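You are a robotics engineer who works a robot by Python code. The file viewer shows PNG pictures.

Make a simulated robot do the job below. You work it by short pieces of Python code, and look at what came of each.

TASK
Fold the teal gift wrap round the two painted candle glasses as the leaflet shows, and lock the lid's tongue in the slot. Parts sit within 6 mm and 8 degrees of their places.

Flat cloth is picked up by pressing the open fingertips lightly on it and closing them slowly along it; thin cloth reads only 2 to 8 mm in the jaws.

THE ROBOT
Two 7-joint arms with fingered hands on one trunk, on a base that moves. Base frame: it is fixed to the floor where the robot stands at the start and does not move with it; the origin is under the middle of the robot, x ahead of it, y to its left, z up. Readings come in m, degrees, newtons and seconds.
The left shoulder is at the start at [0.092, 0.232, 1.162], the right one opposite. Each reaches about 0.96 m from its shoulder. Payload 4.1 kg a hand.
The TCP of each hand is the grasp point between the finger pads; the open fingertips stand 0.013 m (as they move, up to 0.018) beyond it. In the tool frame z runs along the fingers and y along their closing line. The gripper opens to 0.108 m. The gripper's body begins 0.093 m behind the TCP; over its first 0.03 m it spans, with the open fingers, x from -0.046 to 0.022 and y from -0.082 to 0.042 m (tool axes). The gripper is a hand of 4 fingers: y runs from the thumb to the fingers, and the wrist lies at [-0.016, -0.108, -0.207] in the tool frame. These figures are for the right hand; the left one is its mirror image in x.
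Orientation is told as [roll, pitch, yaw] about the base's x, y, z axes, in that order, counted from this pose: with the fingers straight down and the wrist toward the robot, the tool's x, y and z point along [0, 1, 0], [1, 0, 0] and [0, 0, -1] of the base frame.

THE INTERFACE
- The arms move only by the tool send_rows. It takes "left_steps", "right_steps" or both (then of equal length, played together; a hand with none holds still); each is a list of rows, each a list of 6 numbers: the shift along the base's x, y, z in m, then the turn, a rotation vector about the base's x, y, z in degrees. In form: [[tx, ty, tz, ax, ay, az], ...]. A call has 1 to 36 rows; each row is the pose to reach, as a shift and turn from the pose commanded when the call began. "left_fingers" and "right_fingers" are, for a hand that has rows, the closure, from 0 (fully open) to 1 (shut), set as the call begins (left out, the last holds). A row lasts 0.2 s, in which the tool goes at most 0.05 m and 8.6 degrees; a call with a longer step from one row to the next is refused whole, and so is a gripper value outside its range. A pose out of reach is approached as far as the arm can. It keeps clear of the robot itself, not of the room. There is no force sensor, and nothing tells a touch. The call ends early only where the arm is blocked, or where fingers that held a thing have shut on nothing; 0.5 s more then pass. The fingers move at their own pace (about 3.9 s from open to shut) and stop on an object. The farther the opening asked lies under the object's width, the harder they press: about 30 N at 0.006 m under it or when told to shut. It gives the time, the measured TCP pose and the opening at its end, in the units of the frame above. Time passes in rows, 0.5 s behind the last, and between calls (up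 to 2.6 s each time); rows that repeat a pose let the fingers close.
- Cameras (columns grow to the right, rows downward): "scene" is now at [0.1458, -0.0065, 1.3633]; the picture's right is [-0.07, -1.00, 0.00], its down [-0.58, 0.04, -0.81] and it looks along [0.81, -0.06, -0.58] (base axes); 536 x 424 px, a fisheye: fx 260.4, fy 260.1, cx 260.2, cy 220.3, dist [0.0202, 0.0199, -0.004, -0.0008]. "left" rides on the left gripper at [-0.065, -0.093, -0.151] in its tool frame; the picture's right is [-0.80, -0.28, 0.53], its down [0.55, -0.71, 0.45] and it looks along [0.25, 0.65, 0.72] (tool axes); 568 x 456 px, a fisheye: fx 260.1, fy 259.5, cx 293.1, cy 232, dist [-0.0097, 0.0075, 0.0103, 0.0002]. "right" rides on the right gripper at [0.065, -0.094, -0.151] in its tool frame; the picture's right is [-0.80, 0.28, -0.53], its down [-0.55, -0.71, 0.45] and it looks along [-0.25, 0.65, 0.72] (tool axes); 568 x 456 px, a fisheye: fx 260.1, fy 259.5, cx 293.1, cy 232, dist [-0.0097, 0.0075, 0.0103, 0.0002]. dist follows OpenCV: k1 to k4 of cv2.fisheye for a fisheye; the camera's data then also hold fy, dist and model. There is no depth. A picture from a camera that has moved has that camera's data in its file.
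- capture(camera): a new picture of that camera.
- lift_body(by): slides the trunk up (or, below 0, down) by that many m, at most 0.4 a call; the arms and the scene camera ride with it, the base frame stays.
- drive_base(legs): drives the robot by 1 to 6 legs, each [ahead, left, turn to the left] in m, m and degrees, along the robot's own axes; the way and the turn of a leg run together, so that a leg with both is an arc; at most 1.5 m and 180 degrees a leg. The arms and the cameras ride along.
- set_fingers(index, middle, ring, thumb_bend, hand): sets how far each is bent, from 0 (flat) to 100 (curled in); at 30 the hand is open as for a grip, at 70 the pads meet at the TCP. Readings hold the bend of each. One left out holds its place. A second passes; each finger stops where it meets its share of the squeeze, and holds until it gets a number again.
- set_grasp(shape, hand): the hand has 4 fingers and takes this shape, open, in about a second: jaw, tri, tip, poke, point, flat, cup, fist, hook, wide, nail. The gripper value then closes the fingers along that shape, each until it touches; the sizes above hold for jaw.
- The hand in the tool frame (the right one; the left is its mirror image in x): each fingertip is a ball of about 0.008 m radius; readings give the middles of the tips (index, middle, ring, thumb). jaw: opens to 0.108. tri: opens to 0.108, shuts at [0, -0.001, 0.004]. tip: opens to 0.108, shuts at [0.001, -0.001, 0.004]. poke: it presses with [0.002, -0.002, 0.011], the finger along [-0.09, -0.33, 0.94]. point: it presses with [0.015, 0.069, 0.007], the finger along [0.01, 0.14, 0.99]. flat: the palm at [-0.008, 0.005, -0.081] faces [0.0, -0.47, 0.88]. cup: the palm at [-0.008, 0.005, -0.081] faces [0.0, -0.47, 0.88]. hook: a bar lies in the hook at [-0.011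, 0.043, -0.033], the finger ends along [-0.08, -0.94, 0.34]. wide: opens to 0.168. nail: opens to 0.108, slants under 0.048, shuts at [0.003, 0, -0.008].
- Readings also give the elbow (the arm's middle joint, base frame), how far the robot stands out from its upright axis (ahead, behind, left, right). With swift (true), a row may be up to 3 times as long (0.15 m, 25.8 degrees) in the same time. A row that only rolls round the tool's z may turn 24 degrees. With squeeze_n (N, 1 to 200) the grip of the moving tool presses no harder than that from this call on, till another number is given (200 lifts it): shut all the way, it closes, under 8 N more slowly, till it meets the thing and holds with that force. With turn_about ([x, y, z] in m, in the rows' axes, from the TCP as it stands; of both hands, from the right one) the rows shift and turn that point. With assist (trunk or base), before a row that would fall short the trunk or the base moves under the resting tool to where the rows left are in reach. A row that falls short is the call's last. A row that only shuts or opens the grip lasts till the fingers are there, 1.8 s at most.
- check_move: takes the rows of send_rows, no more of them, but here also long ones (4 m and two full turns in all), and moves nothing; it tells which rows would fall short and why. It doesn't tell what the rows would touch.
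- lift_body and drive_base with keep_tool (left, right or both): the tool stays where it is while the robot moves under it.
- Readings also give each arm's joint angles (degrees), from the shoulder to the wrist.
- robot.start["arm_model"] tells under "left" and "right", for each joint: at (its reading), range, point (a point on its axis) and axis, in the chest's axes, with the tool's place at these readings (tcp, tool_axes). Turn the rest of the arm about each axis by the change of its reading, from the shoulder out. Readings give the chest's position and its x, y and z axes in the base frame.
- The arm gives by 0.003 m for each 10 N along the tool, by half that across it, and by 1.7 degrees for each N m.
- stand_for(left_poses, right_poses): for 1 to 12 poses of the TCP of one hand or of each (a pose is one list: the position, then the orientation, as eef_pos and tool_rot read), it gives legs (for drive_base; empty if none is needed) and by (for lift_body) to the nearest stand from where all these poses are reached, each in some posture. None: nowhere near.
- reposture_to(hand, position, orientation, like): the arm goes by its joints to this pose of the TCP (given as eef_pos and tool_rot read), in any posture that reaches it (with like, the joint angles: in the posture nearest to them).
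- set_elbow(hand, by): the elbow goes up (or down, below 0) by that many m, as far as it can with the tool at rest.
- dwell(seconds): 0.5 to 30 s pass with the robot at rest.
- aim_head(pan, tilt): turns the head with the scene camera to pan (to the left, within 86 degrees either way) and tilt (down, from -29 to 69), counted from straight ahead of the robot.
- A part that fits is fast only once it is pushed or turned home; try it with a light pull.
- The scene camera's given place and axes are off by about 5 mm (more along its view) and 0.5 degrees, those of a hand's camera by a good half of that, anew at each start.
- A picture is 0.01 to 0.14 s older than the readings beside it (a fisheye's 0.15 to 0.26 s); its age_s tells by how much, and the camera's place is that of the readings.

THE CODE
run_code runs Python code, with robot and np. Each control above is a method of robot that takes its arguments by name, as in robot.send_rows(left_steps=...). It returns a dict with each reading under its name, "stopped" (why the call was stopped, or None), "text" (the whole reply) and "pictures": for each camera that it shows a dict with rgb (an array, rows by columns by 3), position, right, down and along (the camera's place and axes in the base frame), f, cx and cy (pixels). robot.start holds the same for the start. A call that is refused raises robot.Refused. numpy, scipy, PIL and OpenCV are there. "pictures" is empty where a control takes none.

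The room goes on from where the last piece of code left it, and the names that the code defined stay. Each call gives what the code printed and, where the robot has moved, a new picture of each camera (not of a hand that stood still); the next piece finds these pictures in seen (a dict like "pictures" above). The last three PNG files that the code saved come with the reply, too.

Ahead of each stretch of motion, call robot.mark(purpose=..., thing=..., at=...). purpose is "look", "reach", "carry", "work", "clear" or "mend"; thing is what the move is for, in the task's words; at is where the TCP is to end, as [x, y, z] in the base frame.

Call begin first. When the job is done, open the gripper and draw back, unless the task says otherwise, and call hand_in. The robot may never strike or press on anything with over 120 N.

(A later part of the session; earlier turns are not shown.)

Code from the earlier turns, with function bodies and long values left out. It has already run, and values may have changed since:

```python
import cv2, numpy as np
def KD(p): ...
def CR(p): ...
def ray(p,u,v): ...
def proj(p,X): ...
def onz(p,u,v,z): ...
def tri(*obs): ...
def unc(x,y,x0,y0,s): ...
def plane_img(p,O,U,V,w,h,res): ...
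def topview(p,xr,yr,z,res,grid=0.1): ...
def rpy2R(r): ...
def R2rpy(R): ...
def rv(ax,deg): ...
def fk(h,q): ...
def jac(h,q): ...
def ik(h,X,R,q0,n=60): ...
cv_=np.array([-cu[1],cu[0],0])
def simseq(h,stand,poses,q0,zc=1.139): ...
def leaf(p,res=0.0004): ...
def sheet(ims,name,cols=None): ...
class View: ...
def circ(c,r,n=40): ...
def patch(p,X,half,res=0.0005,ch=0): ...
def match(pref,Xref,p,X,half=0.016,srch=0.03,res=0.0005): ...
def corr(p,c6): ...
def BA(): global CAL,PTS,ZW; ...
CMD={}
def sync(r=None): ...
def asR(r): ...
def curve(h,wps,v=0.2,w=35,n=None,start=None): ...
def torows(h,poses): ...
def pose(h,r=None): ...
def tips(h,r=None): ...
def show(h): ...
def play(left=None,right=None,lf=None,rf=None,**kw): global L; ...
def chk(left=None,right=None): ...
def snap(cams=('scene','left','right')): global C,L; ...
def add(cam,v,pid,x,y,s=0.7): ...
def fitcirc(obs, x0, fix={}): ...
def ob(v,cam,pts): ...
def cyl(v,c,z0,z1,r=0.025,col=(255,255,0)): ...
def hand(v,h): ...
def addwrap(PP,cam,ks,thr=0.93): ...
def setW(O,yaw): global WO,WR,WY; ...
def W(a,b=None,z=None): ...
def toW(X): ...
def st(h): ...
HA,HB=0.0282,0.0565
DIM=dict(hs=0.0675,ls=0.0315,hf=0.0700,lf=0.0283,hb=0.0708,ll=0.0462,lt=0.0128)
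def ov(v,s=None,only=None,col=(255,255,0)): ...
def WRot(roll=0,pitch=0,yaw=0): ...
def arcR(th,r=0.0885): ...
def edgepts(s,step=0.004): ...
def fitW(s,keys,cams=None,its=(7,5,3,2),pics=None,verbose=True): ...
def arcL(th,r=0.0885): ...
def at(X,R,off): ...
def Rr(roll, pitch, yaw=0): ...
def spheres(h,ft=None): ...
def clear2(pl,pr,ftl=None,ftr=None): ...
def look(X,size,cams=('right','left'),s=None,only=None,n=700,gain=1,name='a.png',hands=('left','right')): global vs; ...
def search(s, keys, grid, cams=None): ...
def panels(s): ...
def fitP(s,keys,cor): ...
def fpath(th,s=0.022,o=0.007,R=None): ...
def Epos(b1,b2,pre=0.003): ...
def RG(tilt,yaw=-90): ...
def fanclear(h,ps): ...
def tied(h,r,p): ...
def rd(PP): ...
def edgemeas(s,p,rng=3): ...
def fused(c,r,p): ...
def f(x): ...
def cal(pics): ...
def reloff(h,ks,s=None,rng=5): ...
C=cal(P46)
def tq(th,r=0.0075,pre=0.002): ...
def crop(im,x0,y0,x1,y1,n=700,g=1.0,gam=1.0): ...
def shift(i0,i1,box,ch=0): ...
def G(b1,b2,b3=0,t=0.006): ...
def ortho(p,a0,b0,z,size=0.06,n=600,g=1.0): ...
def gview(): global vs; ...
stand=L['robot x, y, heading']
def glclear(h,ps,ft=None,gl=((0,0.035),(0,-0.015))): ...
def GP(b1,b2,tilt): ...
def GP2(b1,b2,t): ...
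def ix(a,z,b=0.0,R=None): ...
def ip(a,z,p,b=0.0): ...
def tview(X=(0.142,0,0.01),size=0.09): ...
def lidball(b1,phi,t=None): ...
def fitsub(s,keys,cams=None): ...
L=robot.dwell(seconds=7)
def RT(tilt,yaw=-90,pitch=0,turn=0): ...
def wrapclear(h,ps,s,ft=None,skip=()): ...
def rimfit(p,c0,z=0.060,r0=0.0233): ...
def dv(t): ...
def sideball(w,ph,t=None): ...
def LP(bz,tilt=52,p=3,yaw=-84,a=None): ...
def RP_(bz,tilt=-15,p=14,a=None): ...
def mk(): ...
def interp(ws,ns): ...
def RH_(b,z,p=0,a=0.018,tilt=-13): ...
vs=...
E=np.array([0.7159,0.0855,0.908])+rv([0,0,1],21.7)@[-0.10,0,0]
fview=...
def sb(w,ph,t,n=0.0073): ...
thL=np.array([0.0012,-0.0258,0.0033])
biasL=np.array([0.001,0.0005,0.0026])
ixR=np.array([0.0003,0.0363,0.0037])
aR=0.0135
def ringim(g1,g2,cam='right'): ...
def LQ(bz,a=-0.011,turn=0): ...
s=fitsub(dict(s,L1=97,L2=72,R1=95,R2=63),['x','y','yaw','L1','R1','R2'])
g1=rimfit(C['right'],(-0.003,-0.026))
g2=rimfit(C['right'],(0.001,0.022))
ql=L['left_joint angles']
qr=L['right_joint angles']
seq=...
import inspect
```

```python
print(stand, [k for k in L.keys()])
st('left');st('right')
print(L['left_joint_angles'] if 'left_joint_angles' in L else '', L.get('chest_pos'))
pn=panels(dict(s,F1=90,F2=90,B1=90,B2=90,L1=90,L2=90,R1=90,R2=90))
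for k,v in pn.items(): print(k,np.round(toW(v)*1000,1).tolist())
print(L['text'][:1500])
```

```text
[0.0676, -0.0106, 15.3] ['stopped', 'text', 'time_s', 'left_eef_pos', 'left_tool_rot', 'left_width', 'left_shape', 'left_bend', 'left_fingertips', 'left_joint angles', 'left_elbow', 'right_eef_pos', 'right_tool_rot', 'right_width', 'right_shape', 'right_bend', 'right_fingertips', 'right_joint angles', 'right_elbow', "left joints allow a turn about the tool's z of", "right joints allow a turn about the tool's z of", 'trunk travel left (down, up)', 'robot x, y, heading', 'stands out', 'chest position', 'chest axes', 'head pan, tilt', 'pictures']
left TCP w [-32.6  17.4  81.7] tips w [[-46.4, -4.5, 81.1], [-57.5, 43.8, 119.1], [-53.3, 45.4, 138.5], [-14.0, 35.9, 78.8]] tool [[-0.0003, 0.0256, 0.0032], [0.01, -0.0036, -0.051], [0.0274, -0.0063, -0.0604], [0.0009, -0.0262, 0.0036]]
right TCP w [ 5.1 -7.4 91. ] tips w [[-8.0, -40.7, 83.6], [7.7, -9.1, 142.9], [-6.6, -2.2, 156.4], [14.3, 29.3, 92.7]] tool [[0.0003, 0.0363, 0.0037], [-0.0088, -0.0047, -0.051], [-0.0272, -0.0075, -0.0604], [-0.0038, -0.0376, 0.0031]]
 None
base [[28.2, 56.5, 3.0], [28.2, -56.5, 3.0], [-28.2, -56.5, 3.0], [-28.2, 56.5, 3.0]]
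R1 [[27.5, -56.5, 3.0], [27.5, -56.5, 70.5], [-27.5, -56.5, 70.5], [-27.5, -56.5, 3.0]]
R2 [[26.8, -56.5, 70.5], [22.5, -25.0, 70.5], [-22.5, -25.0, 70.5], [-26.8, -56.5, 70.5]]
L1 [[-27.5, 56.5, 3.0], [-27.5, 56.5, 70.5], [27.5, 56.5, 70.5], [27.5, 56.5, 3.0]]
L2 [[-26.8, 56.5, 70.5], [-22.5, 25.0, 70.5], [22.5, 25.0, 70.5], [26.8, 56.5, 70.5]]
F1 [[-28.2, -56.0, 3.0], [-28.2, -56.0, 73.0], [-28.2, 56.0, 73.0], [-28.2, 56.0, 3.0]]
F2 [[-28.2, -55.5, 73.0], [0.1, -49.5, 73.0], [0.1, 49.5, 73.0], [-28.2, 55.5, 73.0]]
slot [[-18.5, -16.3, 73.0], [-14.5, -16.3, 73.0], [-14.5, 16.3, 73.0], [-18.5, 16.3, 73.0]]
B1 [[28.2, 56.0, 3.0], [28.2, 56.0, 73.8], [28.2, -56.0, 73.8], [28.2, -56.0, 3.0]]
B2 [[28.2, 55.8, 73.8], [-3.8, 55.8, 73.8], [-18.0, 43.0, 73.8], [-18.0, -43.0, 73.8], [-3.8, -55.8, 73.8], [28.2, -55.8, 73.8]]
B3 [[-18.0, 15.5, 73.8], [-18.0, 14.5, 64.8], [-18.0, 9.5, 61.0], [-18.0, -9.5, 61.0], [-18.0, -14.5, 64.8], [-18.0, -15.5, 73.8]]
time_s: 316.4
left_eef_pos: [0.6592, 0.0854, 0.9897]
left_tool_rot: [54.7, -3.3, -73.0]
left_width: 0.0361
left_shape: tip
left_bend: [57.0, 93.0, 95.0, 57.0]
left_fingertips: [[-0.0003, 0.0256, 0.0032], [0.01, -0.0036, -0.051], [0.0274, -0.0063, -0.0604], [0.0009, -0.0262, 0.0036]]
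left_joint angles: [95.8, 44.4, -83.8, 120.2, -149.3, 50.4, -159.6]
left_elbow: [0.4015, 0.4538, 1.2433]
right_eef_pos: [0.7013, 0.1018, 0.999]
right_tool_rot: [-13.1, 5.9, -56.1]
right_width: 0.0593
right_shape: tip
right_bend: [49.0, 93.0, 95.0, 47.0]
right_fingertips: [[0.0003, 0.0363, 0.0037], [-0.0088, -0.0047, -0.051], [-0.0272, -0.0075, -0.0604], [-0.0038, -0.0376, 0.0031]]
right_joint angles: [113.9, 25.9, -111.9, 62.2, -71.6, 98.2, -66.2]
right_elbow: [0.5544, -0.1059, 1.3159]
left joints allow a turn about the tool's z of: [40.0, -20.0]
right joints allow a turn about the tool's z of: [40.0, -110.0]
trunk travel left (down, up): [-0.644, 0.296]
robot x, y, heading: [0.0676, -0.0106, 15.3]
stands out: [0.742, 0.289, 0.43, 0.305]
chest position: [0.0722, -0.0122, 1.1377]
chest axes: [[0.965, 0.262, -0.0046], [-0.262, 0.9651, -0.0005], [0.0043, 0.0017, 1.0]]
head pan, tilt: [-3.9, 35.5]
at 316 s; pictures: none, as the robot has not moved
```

```python
thR=np.array([-0.0038,-0.0376,0.0031]);ixL=np.array([-0.0003,0.0256,0.0032])
def both(p,h):
    o=(ixL,thL) if h=='left' else (ixR,thR)
    return [np.round(toW(p[0]+p[1]@k)*1000,1).tolist() for k in o]
R0=CMD['right'][1];print(both(CMD['right'],'right'),both(CMD['left'],'left'))
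P1=at([-0.0075,-0.046,0.0875],R0,ixR);P2=at([0.013,-0.045,0.0912],RT(-13,-93,3),ixR);P3=at([0.013,-0.0385,0.080],RT(-13,-93,-1),ixR)
for p in(P1,P2,P3):print(both(p,'right'))
pr=interp([CMD['right'],P1,P2],[2,5])
clear2([CMD['left']],pr+[P3]);fanclear('right',pr+[P3]);print(chk(right=pr+[P3]))
def Rline(d,tilt):
    # closing line (thumb->index) along d in W, hand leaning by tilt about it
    y=np.array(d,float);y/=np.linalg.norm(y);z=np.array([0,0,-1.]);z=z-y*(z@y);z/=np.linalg.norm(z);x=np.cross(y,z)
    z2=z*np.cos(np.radians(tilt))+x*np.sin(np.radians(tilt));return WR@np.c_[np.cross(y,z2),y,z2]
RA=Rline([-0.55,-0.83,0.03],55);RB=Rline([-0.25,-0.9,-0.35],52)
LA=at([-0.1045,0.045,-0.004],RA,thL);LB=at([-0.025,0.049,0.081],RB,thL)
B0=at([0.107,-0.03,0.0105],Rline([0.0,-0.82,-0.57],-15),ixR);B9=at([0.037,-0.035,0.065],Rline([0.45,-0.86,-0.23],-13),ixR)
for sd in (stand,[0.0676,-0.0106,25],[0.0676,-0.0106,35],[0.10,-0.02,30]):
    print(sd);simseq('left',sd,[LA,LB],L['left_joint angles']);simseq('right',sd,[P3,B0,B9],L['right_joint angles'])
clear2([LB],[P3]);clear2([LB],[B9])
```

```text
[[-8.2, -40.9, 83.2], [13.6, 29.2, 92.6]] [[-44.1, -4.0, 83.4], [-11.1, 35.3, 81.7]]
[[-7.5, -46.0, 87.5], [14.3, 24.1, 96.9]]
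[[13.0, -45.0, 91.2], [74.7, -4.1, 89.0]]
[[13.0, -38.5, 80.0], [74.0, 3.1, 74.8]]
hand-hand clearance (0.011, 0, 'thumb', 'thumb')
fan clearance (0.05, 6, 'cam')
right hand would fall short: row 7, 8 (row 7: joint 3, 6 at its end (1 is at the shoulder); short by 0.015 m and 14.0 degrees; no clear posture reaches the last pose from here; it does with the base 0.1 m ahead and 0.0 to the left; it does with the tool turned by [28.0, -3.0, -10.0] degrees about the base axes; with assist the robot looks for a place from which the rows are in reach)
right fingertips at the last pose, as now bent (base frame): [[0.73, 0.09, 0.987], [0.743, 0.135, 1.038], [0.729, 0.14, 1.052], [0.732, 0.163, 0.983]]
False
[0.0676, -0.0106, 15.3]
   [0.601 0.018 0.906] [ 52. -54. -44.] err 0.010 [ 110.   20. -103.  122. -158.   68. -126.] elbow uvz [0.53 0.11 1.29] wr [ 0.41 -0.09  1.04]
   [0.651 0.089 0.981] [ 60. -32. -31.] err 0.000 [ 125.   22. -109.  102. -114.   57. -154.] elbow uvz [0.48 0.1  1.37] wr [ 0.48 -0.14  1.15]
   [0.735 0.127 0.988] [-13.  -2. -38.] err 0.059 [ 110.   16. -129.   41.  -48.  108.  -49.] elbow uvz [ 0.5  -0.24  1.27] wr [ 0.77 -0.07  1.18]
   [0.756 0.188 0.942] [23. 17. 25.] err 0.000 [  98.    7. -120.    8.  -49.   98. -121.] elbow uvz [ 0.51 -0.21  1.17] wr [ 0.82 -0.09  1.17]
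   [0.708 0.117 0.985] [ 6.  4. 48.] err 0.000 [ 119.   30. -120.   74.  -72.   70. -106.] elbow uvz [ 0.46 -0.31  1.35] wr [ 0.67 -0.08  1.21]
[0.0676, -0.0106, 25]
   [0.601 0.018 0.906] [ 52. -54. -44.] err 0.000 [  90.   18.  -85.  116. -161.   66. -155.] elbow uvz [0.52 0.21 1.16] wr [ 0.41 -0.08  1.03]
   [0.651 0.089 0.981] [ 60. -32. -31.] err 0.000 [ 116.   16.  -95.   94. -118.   64. -166.] elbow uvz [0.48 0.14 1.32] wr [ 0.48 -0.14  1.15]
   [0.735 0.127 0.988] [-13.  -2. -38.] err 0.031 [ 110.   25. -136.   47.  -44.  109.  -48.] elbow uvz [ 0.53 -0.23  1.28] wr [ 0.8  -0.06  1.18]
   [0.756 0.188 0.942] [23. 17. 25.] err 0.000 [ 102.   30. -121.   42.  -49.   86. -108.] elbow uvz [ 0.54 -0.26  1.24] wr [ 0.82 -0.09  1.17]
   [0.708 0.117 0.985] [ 6.  4. 48.] err 0.000 [ 121.   42. -126.   84.  -73.   68. -100.] elbow uvz [ 0.49 -0.31  1.37] wr [ 0.67 -0.08  1.21]
[0.0676, -0.0106, 35]
   [0.601 0.018 0.906] [ 52. -54. -44.] err 0.000 [  93.    9.  -84.  109. -159.   59. -158.] elbow uvz [0.47 0.22 1.16] wr [ 0.41 -0.08  1.03]
   [0.651 0.089 0.981] [ 60. -32. -31.] err 0.000 [ 125.    5.  -99.   85. -110.   52. -169.] elbow uvz [0.42 0.12 1.34] wr [ 0.48 -0.14  1.15]
   [0.735 0.127 0.988] [-13.  -2. -38.] err 0.000 [ 109.   36. -141.   50.  -43.  111.  -47.] elbow uvz [ 0.57 -0.21  1.29] wr [ 0.83 -0.05  1.18]
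   [0.756 0.188 0.942] [23. 17. 25.] err 0.000 [ 103.   47. -124.   58.  -51.   81. -102.] elbow uvz [ 0.57 -0.28  1.28] wr [ 0.82 -0.09  1.17]
   [0.708 0.117 0.985] [ 6.  4. 48.] err 0.000 [ 122.   55. -130.   93.  -78.   69.  -95.] elbow uvz [ 0.51 -0.32  1.38] wr [ 0.67 -0.08  1.21]
[0.1, -0.02, 30]
   [0.601 0.018 0.906] [ 52. -54. -44.] err 0.004 [  93.   15.  -86.  119. -160.   67. -153.] elbow uvz [0.52 0.2  1.17] wr [ 0.41 -0.09  1.04]
   [0.651 0.089 0.981] [ 60. -32. -31.] err 0.000 [ 113.   14.  -89.   97. -121.   68. -167.] elbow uvz [0.5  0.15 1.3 ] wr [ 0.48 -0.14  1.15]
   [0.735 0.127 0.988] [-13.  -2. -38.] err 0.009 [ 111.   30. -137.   53.  -42.  110.  -43.] elbow uvz [ 0.57 -0.24  1.3 ] wr [ 0.82 -0.05  1.18]
   [0.756 0.188 0.942] [23. 17. 25.] err 0.000 [ 104.   40. -120.   58.  -52.   81.  -98.] elbow uvz [ 0.58 -0.3   1.27] wr [ 0.82 -0.09  1.17]
   [0.708 0.117 0.985] [ 6.  4. 48.] err 0.000 [ 122.   48. -126.   93.  -77.   70.  -92.] elbow uvz [ 0.53 -0.33  1.38] wr [ 0.67 -0.08  1.21]
hand-hand clearance (0.051, 0, 'f0', 'f0')
hand-hand clearance (0.016, 0, 'thumb', 'thumb')
at 316 s; pictures: scene
```

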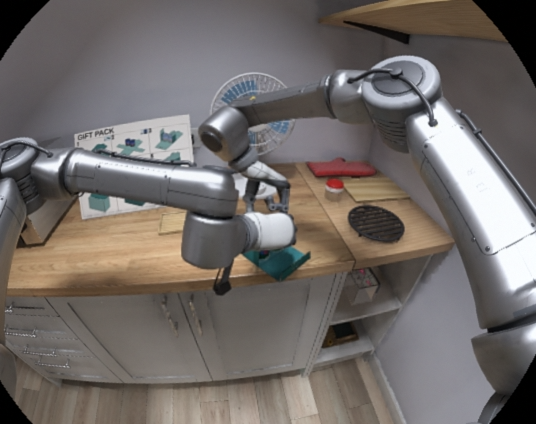

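```python
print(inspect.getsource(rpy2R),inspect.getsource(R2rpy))
import types
def allnames(c):
    o=set(c.co_names)
    for k in c.co_consts:
        if isinstance(k,types.CodeType):o|=allnames(k)
    return o
used={}
for nm,fn in list(globals().items()):
    fs=[fn] if isinstance(fn,types.FunctionType) else [m for m in vars(fn).values() if isinstance(m,types.FunctionType)] if isinstance(fn,type) and nm=='View' else []
    for g in fs:
        if g.__globals__ is globals():
            for k in allnames(g.__code__):
                if k in globals() and not callable(globals()[k]) and not isinstance(globals()[k],types.ModuleType):used.setdefault(k,[]).append(nm)
print({k:v[:4] for k,v in used.items()})
```

```text
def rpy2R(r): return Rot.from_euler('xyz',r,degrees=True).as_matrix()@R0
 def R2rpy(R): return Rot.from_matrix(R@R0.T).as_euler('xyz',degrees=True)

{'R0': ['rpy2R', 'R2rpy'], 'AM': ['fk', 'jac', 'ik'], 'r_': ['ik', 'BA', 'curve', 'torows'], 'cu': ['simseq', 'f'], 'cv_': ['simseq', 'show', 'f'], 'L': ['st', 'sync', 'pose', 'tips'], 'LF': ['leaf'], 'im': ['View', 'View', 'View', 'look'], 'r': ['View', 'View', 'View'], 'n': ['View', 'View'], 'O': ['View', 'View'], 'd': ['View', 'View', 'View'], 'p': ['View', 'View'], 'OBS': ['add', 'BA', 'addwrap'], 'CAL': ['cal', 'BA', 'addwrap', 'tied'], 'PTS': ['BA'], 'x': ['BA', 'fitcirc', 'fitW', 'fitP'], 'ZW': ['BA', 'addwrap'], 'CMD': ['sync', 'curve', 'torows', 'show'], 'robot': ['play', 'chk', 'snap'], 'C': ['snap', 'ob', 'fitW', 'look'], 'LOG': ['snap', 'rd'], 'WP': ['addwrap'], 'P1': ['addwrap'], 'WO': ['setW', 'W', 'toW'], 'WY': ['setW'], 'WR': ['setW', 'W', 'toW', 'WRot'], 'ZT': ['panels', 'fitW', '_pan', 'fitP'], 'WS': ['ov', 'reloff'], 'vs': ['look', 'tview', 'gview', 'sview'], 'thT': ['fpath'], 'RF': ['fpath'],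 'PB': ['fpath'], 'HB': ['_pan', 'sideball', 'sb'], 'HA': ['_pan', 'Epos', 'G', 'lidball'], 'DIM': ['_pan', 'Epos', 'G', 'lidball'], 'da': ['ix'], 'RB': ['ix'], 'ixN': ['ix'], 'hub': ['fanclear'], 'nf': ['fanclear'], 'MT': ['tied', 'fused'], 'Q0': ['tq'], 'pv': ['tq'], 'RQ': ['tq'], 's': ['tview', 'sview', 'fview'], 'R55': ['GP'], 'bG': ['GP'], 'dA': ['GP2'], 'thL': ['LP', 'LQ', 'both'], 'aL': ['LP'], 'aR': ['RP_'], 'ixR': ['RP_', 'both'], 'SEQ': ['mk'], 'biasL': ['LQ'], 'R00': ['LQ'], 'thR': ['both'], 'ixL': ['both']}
at 316 s; pictures: none, as the robot has not moved
```

```python
R0=np.array([[0,1,0],[1,0,0],[0,0,-1.]]).T
print(R2rpy(CMD['right'][1]),R2rpy(CMD['left'][1]));st('left');st('right')
Rr=CMD['right'][1]
Pa=at([-0.0075,-0.046,0.0875],Rr,ixR);Pb=at([0.013,-0.045,0.0912],RT(-13,-93,3),ixR);Pc=at([0.013,-0.0385,0.080],RT(-13,-93,-1),ixR)
for p in(Pa,Pb,Pc):print(both(p,'right'))
pr=interp([CMD['right'],Pa,Pb],[2,5])
clear2([CMD['left']],pr+[Pc]);fanclear('right',pr+[Pc]);print(chk(right=pr+[Pc]))
for sd in (stand,[0.0676,-0.0106,25],[0.0676,-0.0106,35]):
    print(sd);simseq('left',sd,[LA,LB],L['left_joint angles']);simseq('right',sd,[Pc,B0,B9],L['right_joint angles'])
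clear2([LB],[Pc]);clear2([LB],[B9])
```

```text
[-13.0582   6.1459 -55.6751] [ 54.6786  -3.1809 -74.325 ]
left TCP w [-32.6  17.4  81.7] tips w [[-46.4, -4.5, 81.1], [-57.5, 43.8, 119.1], [-53.3, 45.4, 138.5], [-14.0, 35.9, 78.8]] tool [[-0.0003, 0.0256, 0.0032], [0.01, -0.0036, -0.051], [0.0274, -0.0063, -0.0604], [0.0009, -0.0262, 0.0036]]
right TCP w [ 5.1 -7.4 91. ] tips w [[-8.0, -40.7, 83.6], [7.7, -9.1, 142.9], [-6.6, -2.2, 156.4], [14.3, 29.3, 92.7]] tool [[0.0003, 0.0363, 0.0037], [-0.0088, -0.0047, -0.051], [-0.0272, -0.0075, -0.0604], [-0.0038, -0.0376, 0.0031]]
[[-7.5, -46.0, 87.5], [14.3, 24.1, 96.9]]
[[13.0, -45.0, 91.2], [13.8, 28.9, 95.6]]
[[13.0, -38.5, 80.0], [12.6, 35.5, 79.4]]
hand-hand clearance (0.005, 7, 'thumb', 'thumb')
fan clearance (0.172, 1, 'cam')
True
[0.0676, -0.0106, 15.3]
   [0.601 0.018 0.906] [ 55.  -2. -69.] err 0.010 [ 110.   20. -103.  122. -158.   68. -126.] elbow uvz [0.53 0.11 1.29] wr [ 0.41 -0.09  1.04]
   [0.651 0.089 0.981] [ 52.  21. -51.] err 0.000 [ 125.   22. -109.  102. -114.   57. -154.] elbow uvz [0.48 0.1  1.37] wr [ 0.48 -0.14  1.15]
   [0.703 0.113 0.991] [-13.  -2. -38.] err 0.000 [ 116.   23. -114.   68.  -81.   92.  -73.] elbow uvz [ 0.48 -0.27  1.33] wr [ 0.66 -0.03  1.19]
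   [0.756 0.188 0.942] [-15.  35. -35.] err 0.000 [  96.    6. -105.    7.  -64.   99. -121.] elbow uvz [ 0.51 -0.2   1.17] wr [ 0.82 -0.09  1.17]
   [0.708 0.117 0.985] [-13.  13.  -8.] err 0.000 [ 112.   33. -106.   73.  -83.   79. -104.] elbow uvz [ 0.48 -0.33  1.32] wr [ 0.67 -0.08  1.21]
[0.0676, -0.0106, 25]
   [0.601 0.018 0.906] [ 55.  -2. -69.] err 0.000 [  90.   18.  -85.  116. -161.   66. -155.] elbow uvz [0.52 0.21 1.16] wr [ 0.41 -0.08  1.03]
   [0.651 0.089 0.981] [ 52.  21. -51.] err 0.000 [ 116.   16.  -95.   94. -118.   64. -166.] elbow uvz [0.48 0.14 1.32] wr [ 0.48 -0.14  1.15]
   [0.703 0.113 0.991] [-13.  -2. -38.] err 0.000 [ 116.   36. -117.   79.  -82.   92.  -67.] elbow uvz [ 0.51 -0.28  1.34] wr [ 0.66 -0.03  1.19]
   [0.756 0.188 0.942] [-15.  35. -35.] err 0.000 [  97.   31. -106.   40.  -63.   91. -105.] elbow uvz [ 0.55 -0.28  1.22] wr [ 0.82 -0.09  1.17]
   [0.708 0.117 0.985] [-13.  13.  -8.] err 0.000 [ 112.   46. -110.   84.  -84.   79.  -98.] elbow uvz [ 0.5  -0.35  1.33] wr [ 0.67 -0.08  1.21]
[0.0676, -0.0106, 35]
   [0.601 0.018 0.906] [ 55.  -2. -69.] err 0.000 [  93.    9.  -84.  109. -159.   59. -158.] elbow uvz [0.47 0.22 1.16] wr [ 0.41 -0.08  1.03]
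   [0.651 0.089 0.981] [ 52.  21. -51.] err 0.000 [ 125.    5.  -99.   85. -110.   52. -169.] elbow uvz [0.42 0.12 1.34] wr [ 0.48 -0.14  1.15]
   [0.703 0.113 0.991] [-13.  -2. -38.] err 0.000 [ 116.   50. -121.   90.  -83.   93.  -62.] elbow uvz [ 0.54 -0.29  1.35] wr [ 0.66 -0.03  1.19]
   [0.756 0.188 0.942] [-15.  35. -35.] err 0.000 [  97.   49. -109.   57.  -63.   87.  -99.] elbow uvz [ 0.58 -0.3   1.25] wr [ 0.82 -0.09  1.17]
   [0.708 0.117 0.985] [-13.  13.  -8.] err 0.000 [ 113.   60. -114.   93.  -86.   79.  -94.] elbow uvz [ 0.53 -0.36  1.34] wr [ 0.67 -0.08  1.21]
hand-hand clearance (0.022, 0, 'thumb', 'thumb')
hand-hand clearance (0.016, 0, 'thumb', 'thumb')
at 316 s; pictures: scene
```

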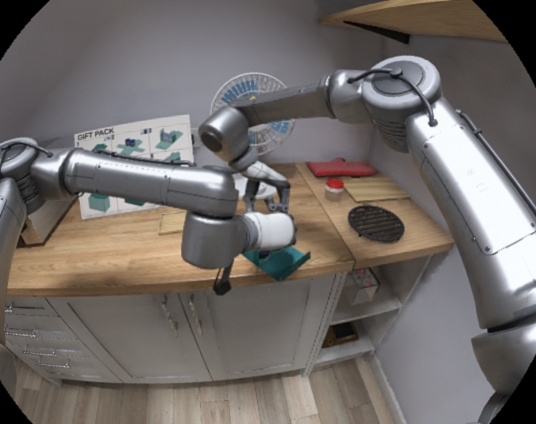

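```python
def sh(p,da=0,db=0,dz=0): return (p[0]+WR@np.array([da,db,dz]),p[1])
pl=interp([CMD['left'],sh(CMD['left'],0,0.007,-0.0003)],[7])
robot.mark(purpose='work',thing="gift wrap's end flaps",at=pr[-1][0].tolist())
play(pl,pr);snap();st('left');st('right')
s=fitW(dict(s,R1=88,R2=50,L1=91,L2=85),['x','y','yaw','R1','R2','L1','L2'])
fview(0.17)
```

```text
left t 318.2 [0.6537 0.0908 0.99  ] [54.6, -3.2, -73.0] err mm [-1.3 -0.9 -1.8] w 0.0353 bend [57.0, 93.0, 95.0, 57.0] q [95.6, 45.3, -83.7, 121.5, -149.5, 50.8, -159.3] elbow v,z 0.28 1.24 stopped None
right t 318.2 [0.7074 0.1095 1.0061] [-13.0, 2.2, -39.1] err mm [-1.3 -0.1  1.8] w 0.0588 bend [49.0, 93.0, 95.0, 48.0] q [116.4, 25.8, -111.6, 66.9, -79.0, 93.1, -76.1] elbow v,z -0.29 1.33 stopped None
left TCP w [-31.4  25.   82. ] tips w [[-45.1, 3.2, 81.3], [-56.3, 51.3, 119.4], [-52.0, 52.9, 138.9], [-13.4, 42.4, 80.5]] tool [[-0.0003, 0.0256, 0.0032], [0.01, -0.0036, -0.051], [0.0274, -0.0063, -0.0604], [0.002, -0.0248, 0.003]]
right TCP w [14.9 -8.  98.1] tips w [[12.1, -44.0, 93.0], [18.0, -5.4, 149.9], [2.4, -2.1, 163.3], [13.0, 29.9, 97.4]] tool [[0.0003, 0.0363, 0.0037], [-0.0088, -0.0047, -0.051], [-0.0272, -0.0075, -0.0604], [-0.0038, -0.0376, 0.0031]]
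{'x': 0.6917, 'y': 0.1025, 'yaw': 55.7, 'R1': 93.9, 'R2': 44.6, 'L1': 87.6, 'L2': 89.0} med res 0.36 {'base': 35, 'L1': 46, 'F1': 120, 'F2': 48, 'slot': 15, 'R1': 25, 'R2': 10, 'L2': 16, 'B1': 65, 'B2': 44}
at 318 s; pictures: scene, right, left, a.png
```

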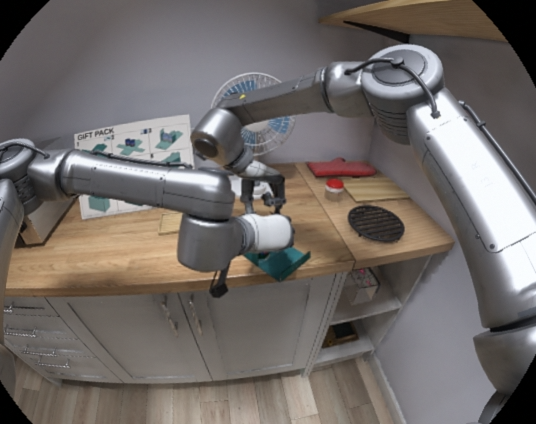

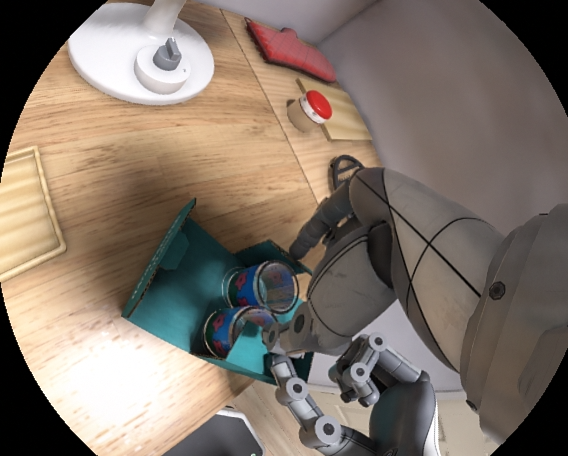

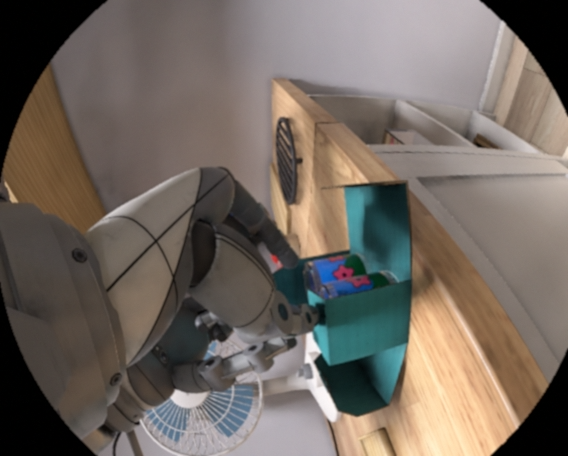

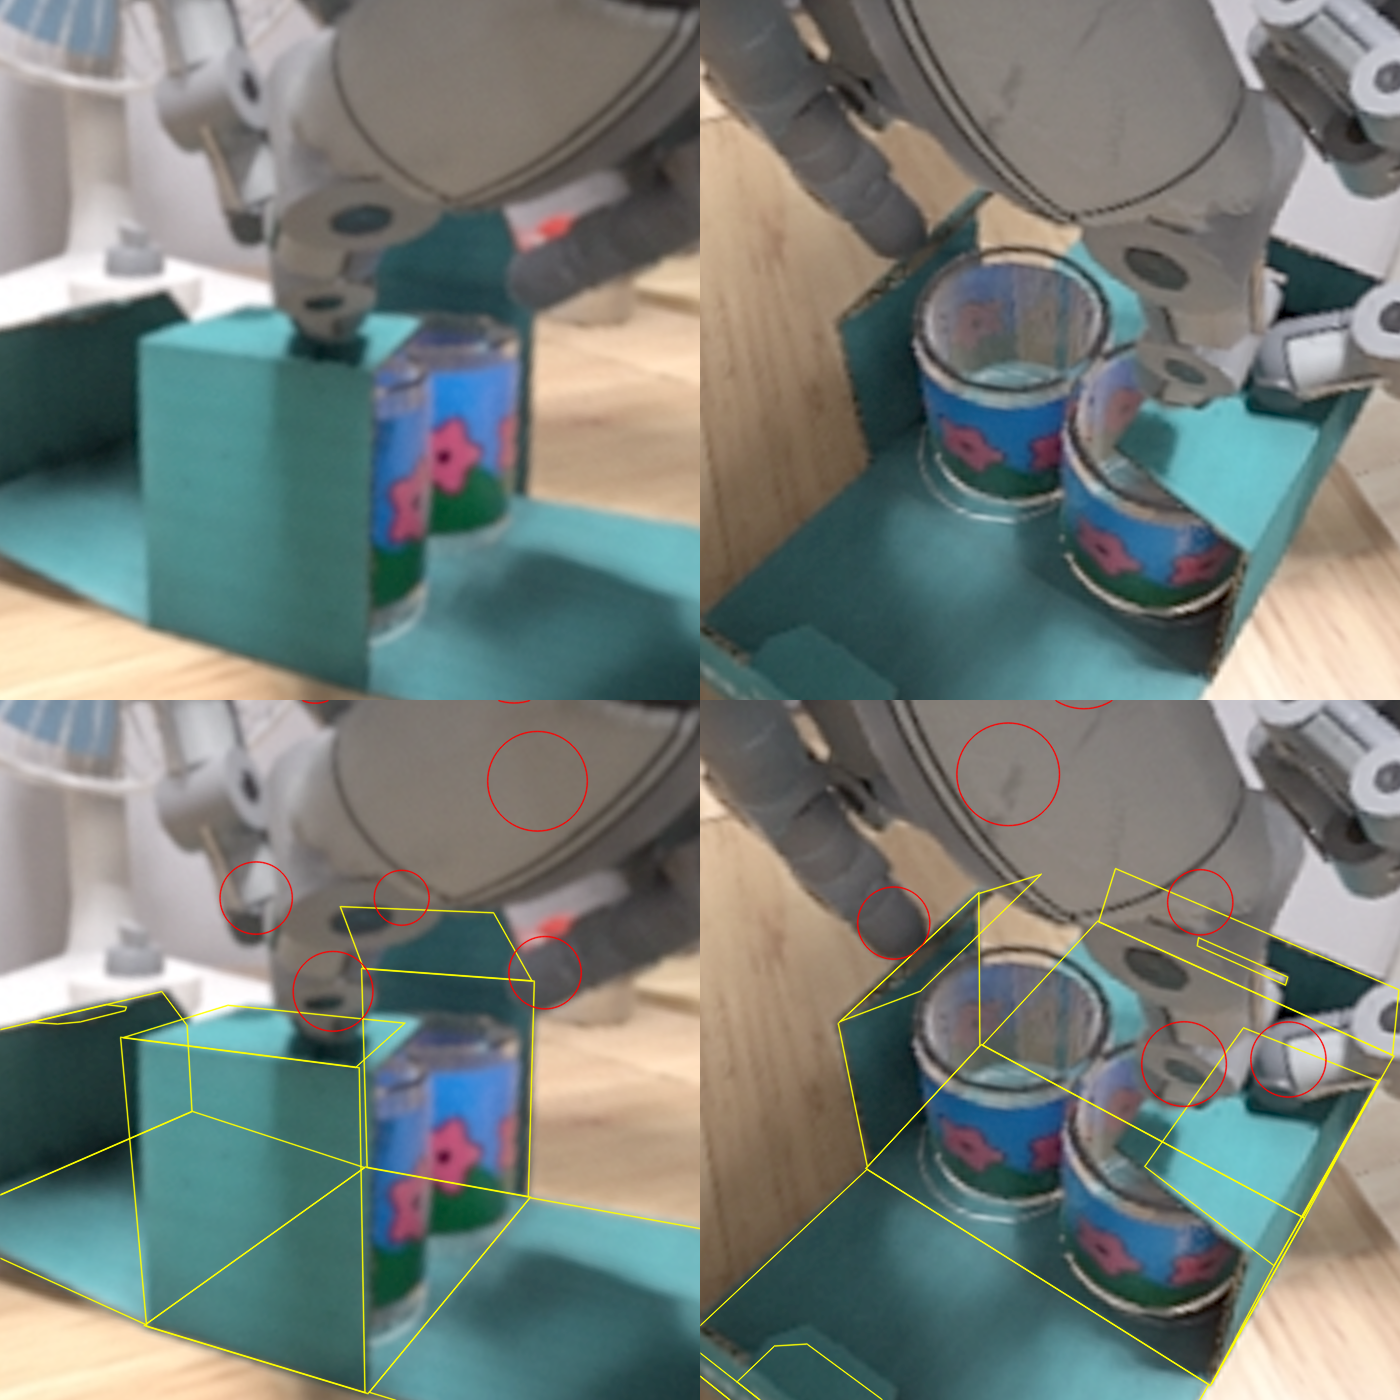

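```python
s=fitW(dict(s,L1=93,L2=85),['x','y','yaw','R1','R2','L1','L2','B1','B2'])
setW([s['x'],s['y'],0.908],s['yaw']);st('left');st('right');print(both(CMD['right'],'right'),both(CMD['left'],'left'))
Pa=at([0.012,-0.0405,0.0845],RT(-13,-93,3),ixR);Pb=at([0.012,-0.040,0.080],RT(-13,-93,2),ixR)
pr=interp([CMD['right'],Pa,Pb],[3,2]);print(both(Pb,'right'))
pl=interp([CMD['left'],sh(CMD['left'],0,0.002,-0.0008)],[5])
clear2(pl,pr)
robot.mark(purpose='work',thing="gift wrap's end flaps",at=pr[-1][0].tolist())
play(pl,pr);snap();st('left');st('right')
s=fitW(dict(s,R1=92,R2=85,L1=91,L2=89),['x','y','yaw','R1','R2','L1','L2'])
fview(0.17)
```

```text
{'x': 0.6918, 'y': 0.1026, 'yaw': 55.7, 'R1': 93.9, 'R2': 44.6, 'L1': 87.6, 'L2': 89.0, 'B1': 8.9, 'B2': 83.8} med res 0.34 {'base': 35, 'L1': 46, 'F1': 120, 'F2': 48, 'slot': 15, 'R1': 25, 'R2': 10, 'L2': 16, 'B1': 64, 'B2': 52}
left TCP w [-31.2  24.8  82. ] tips w [[-45.4, 3.2, 81.3], [-55.6, 51.6, 119.4], [-51.4, 53.0, 138.9], [-13.0, 41.8, 80.5]] tool [[-0.0003, 0.0256, 0.0032], [0.01, -0.0036, -0.051], [0.0274, -0.0063, -0.0604], [0.002, -0.0248, 0.003]]
right TCP w [14.5 -9.  98.1] tips w [[10.9, -45.0, 93.0], [17.6, -6.6, 149.9], [2.0, -3.0, 163.3], [13.2, 28.8, 97.4]] tool [[0.0003, 0.0363, 0.0037], [-0.0088, -0.0047, -0.051], [-0.0272, -0.0075, -0.0604], [-0.0038, -0.0376, 0.0031]]
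[[11.8, -46.0, 91.2], [14.0, 27.8, 95.6]] [[-44.4, 3.0, 83.1], [-10.6, 41.7, 81.4]]
[[12.0, -40.0, 80.0], [12.5, 33.9, 83.1]]
hand-hand clearance (0.007, 4, 'thumb', 'thumb')
left t 319.7 [0.651  0.0921 0.9876] [54.6, -3.2, -73.0] err mm [-2.3 -0.8 -3.4] w 0.0359 bend [57.0, 93.0, 95.0, 57.0] q [95.3, 45.5, -83.7, 122.0, -149.8, 50.9, -159.2] elbow v,z 0.29 1.24 stopped None
right t 319.7 [0.7048 0.114  0.9934] [-13.0, 1.3, -37.9] err mm [1.5 1.4 0.9] w 0.0591 bend [48.0, 93.0, 95.0, 48.0] q [116.1, 24.8, -111.9, 68.0, -80.1, 92.3, -75.1] elbow v,z -0.28 1.33 stopped None
left TCP w [-31.7  27.7  79.6] tips w [[-45.8, 6.2, 78.9], [-56.1, 54.6, 117.0], [-51.8, 56.0, 136.5], [-13.2, 46.2, 78.3]] tool [[-0.0003, 0.0256, 0.0032], [0.01, -0.0036, -0.051], [0.0274, -0.0063, -0.0604], [0.0018, -0.026, 0.0022]]
right TCP w [16.7 -4.4 85.4] tips w [[12.6, -39.6, 79.5], [19.8, -1.0, 137.2], [4.2, 2.5, 150.5], [14.7, 33.5, 84.1]] tool [[-0.0007, 0.0356, 0.0054], [-0.0088, -0.0047, -0.051], [-0.0272, -0.0075, -0.0604], [-0.0038, -0.0376, 0.0031]]
{'x': 0.6933, 'y': 0.1019, 'yaw': 54.9, 'R1': 95.8, 'R2': 75.6, 'L1': 84.9, 'L2': 98.4} med res 0.46 {'base': 33, 'L1': 46, 'F1': 122, 'F2': 55, 'slot': 14, 'B2': 48, 'R1': 26, 'R2': 16, 'L2': 16, 'B1': 66}
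at 320 s; pictures: scene, right, a.png
```

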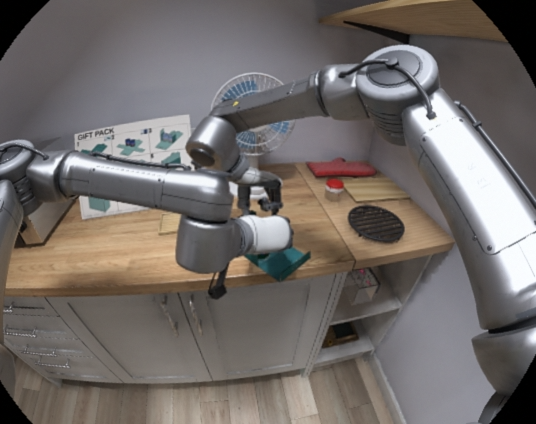

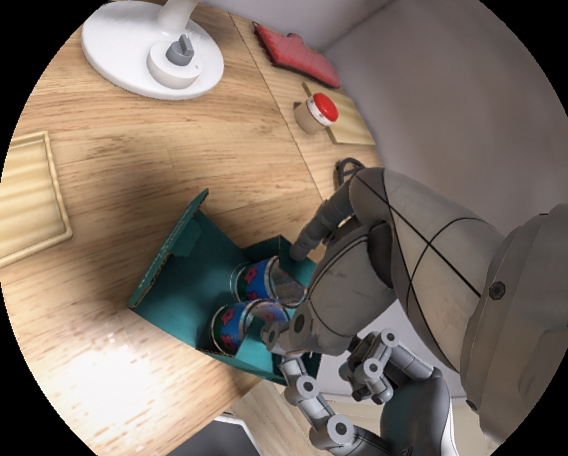

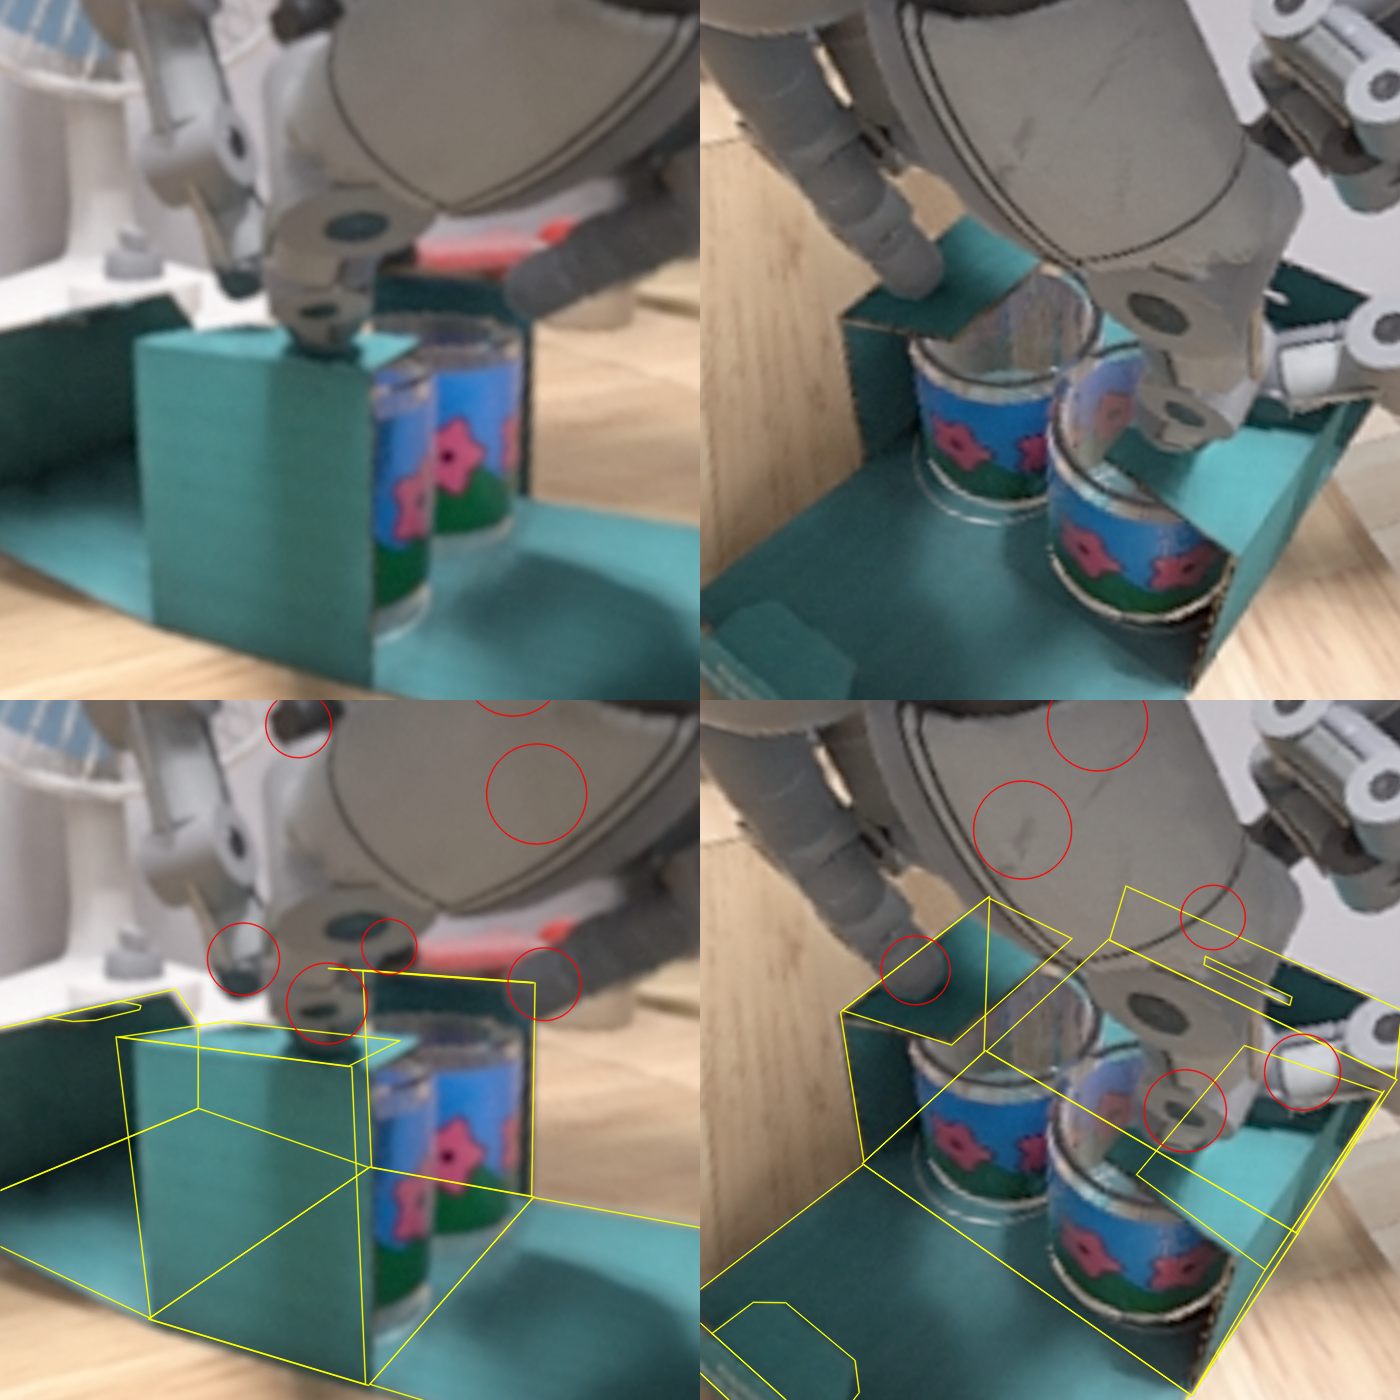

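```python
vl,vr=vs[0],vs[1]
s=fitP(s,['L1','L2','R1','R2'],[(vl,'L1',2,(135,338)),(vl,'L1',1,(371,370)),(vl,'L2',1,(416,341)),(vl,'L1',0,(372,685)),(vl,'L1',3,(153,620)),
 (vr,'L1',2,(543,555)),(vr,'L1',3,(490,690)),(vr,'L2',2,(408,455)),(vr,'L1',1,(665,408)),(vr,'R1',1,(143,315)),(vr,'R2',1,(248,342)),(vr,'R1',2,(285,203)),(vr,'R1',0,(165,462))])
```

```text
{'L1': 89.4446, 'L2': 95.1882, 'R1': 96.0401, 'R2': 73.1335} [-0.5 -1.8 -1.5 -2.7 -1.5 -0.8 -1.7 -0.2 -0.7 -0.2 -1.2  0.2  0.6  0.7  1.6  1.8 -1.  -7.2 -0.5 -0.6  0.8 -0.2  1.2 -1.6 -0.4 -0.1]
at 320 s; pictures: none, as the robot has not moved
```

```python
setW([s['x'],s['y'],0.908],s['yaw']);print(both(CMD['right'],'right'))
ixR=np.array([0.0003,0.0403,0.0038]);thR=np.array([-0.0043,-0.0414,0.003]);print(both(CMD['right'],'right'))
Pa=at([0.0122,-0.0435,0.0783],RT(-13,-93,3),ixR);Pb=at([0.0122,-0.0442,0.0780],RT(-13,-93,-0.3),ixR)
pr=interp([CMD['right'],Pa,Pb],[3,3]);print(both(Pb,'right'))
clear2([CMD['left']],pr)
robot.mark(purpose='work',thing="gift wrap's end flaps",at=pr[-1][0].tolist())
play(None,pr,rf=0.40);snap();st('left');st('right')
s=fitW(dict(s,R1=91,R2=90,L1=90,L2=95),['x','y','yaw','R1','R2'])
fview(0.17)
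```

```text
[[12.3, -38.1, 80.0], [11.7, 35.8, 83.1]]
[[12.1, -42.1, 79.8], [11.4, 39.6, 83.4]]
[[12.2, -44.2, 78.0], [12.0, 37.6, 78.4]]
hand-hand clearance (0.009, 0, 'thumb', 'thumb')
right t 321.4 [0.7043 0.1124 0.99  ] [-13.0, -1.0, -38.2] err mm [-0.7  0.6  0.9] w 0.0675 bend [46.0, 93.0, 95.0, 44.0] q [116.3, 23.8, -112.7, 68.3, -81.2, 92.6, -73.3] elbow v,z -0.27 1.32 stopped None
left TCP w [-32.3  28.7  79.6] tips w [[-46.2, 6.9, 78.9], [-57.1, 55.1, 117.0], [-52.8, 56.6, 136.5], [-14.1, 47.4, 78.3]] tool [[-0.0003, 0.0256, 0.0032], [0.01, -0.0036, -0.051], [0.0274, -0.0063, -0.0604], [0.0018, -0.026, 0.0022]]
right TCP w [14.9 -2.9 82. ] tips w [[12.2, -42.8, 78.6], [18.1, 2.5, 133.6], [2.4, 6.4, 146.8], [12.3, 37.4, 79.4]] tool [[0.0004, 0.0399, 0.0041], [-0.0088, -0.0047, -0.051], [-0.0272, -0.0075, -0.0604], [-0.0042, -0.0402, 0.0029]]
{'x': 0.6921, 'y': 0.1025, 'yaw': 55.0, 'R1': 90.0, 'R2': 105.3} med res 0.34 {'base': 34, 'L1': 46, 'F1': 119, 'F2': 54, 'slot': 14, 'B2': 55, 'R1': 23, 'R2': 15, 'L2': 4, 'B1': 62}
at 321 s; pictures: scene, right, a.png
```

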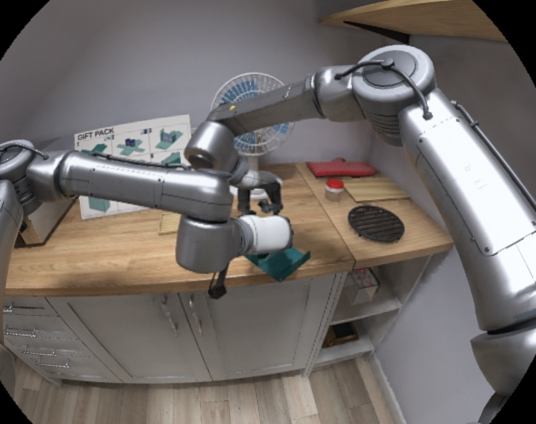

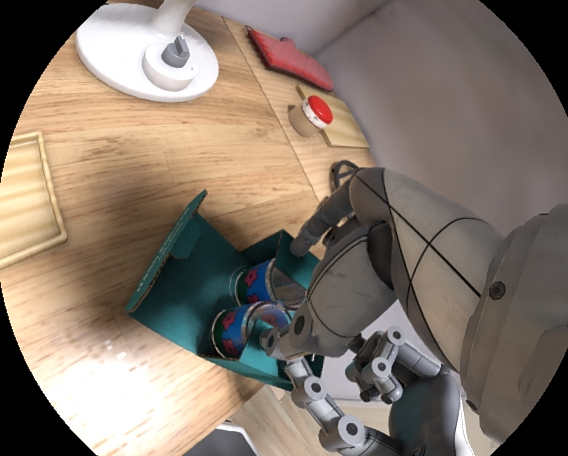

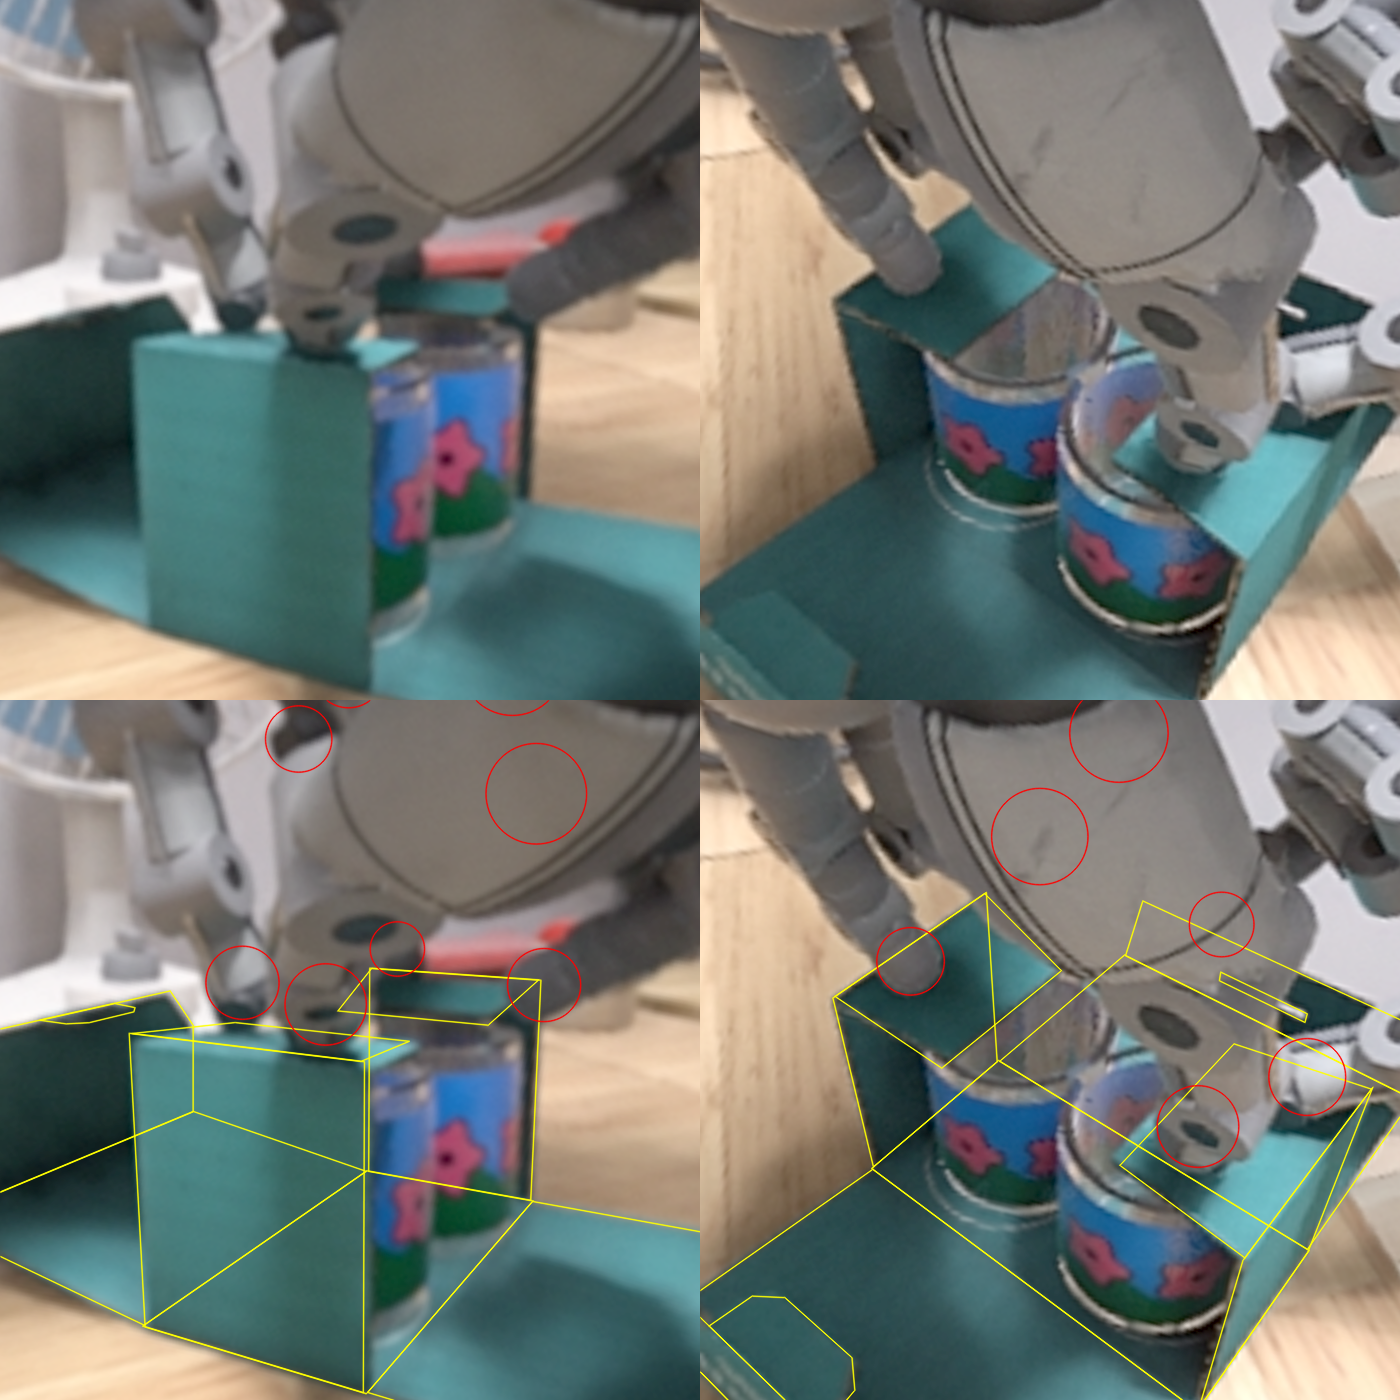

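```python
s.update(R2=100);setW([s['x'],s['y'],0.908],s['yaw']);print(both(CMD['left'],'left'))
def LT(X,R): return at(np.array(X)+biasL,R,thL)
Rl=CMD['left'][1];RA=Rline([-0.53,-0.84,0.0],57)
wl=[sh(CMD['left'],-0.005,0,0.010),LT([-0.075,0.056,0.082],Rl),LT([-0.122,0.05,0.03],RA),LT([-0.122,0.045,0.0],RA)]
pl=curve('left',wl,v=0.09,w=25);print(len(pl))
wrapclear('left',pl[1:],s);clear2(pl,[CMD['right']]);print(chk(left=pl))
im=ortho(C['left'],-0.08,0.03,0.0015,0.14,700,1.0);im2=ortho(C['scene'],-0.08,0.03,0.0015,0.14,700,1.0);sheet([im,im2],'a.png')
```

```text
[[-44.5, 4.9, 82.3], [-11.2, 44.0, 80.6]]
11
left wrap clearance (0.0129, 0, 'thumb', 'L2')
hand-hand clearance (0.012, 0, 'thumb', 'thumb')
True
at 321 s; pictures: scene, a.png
```

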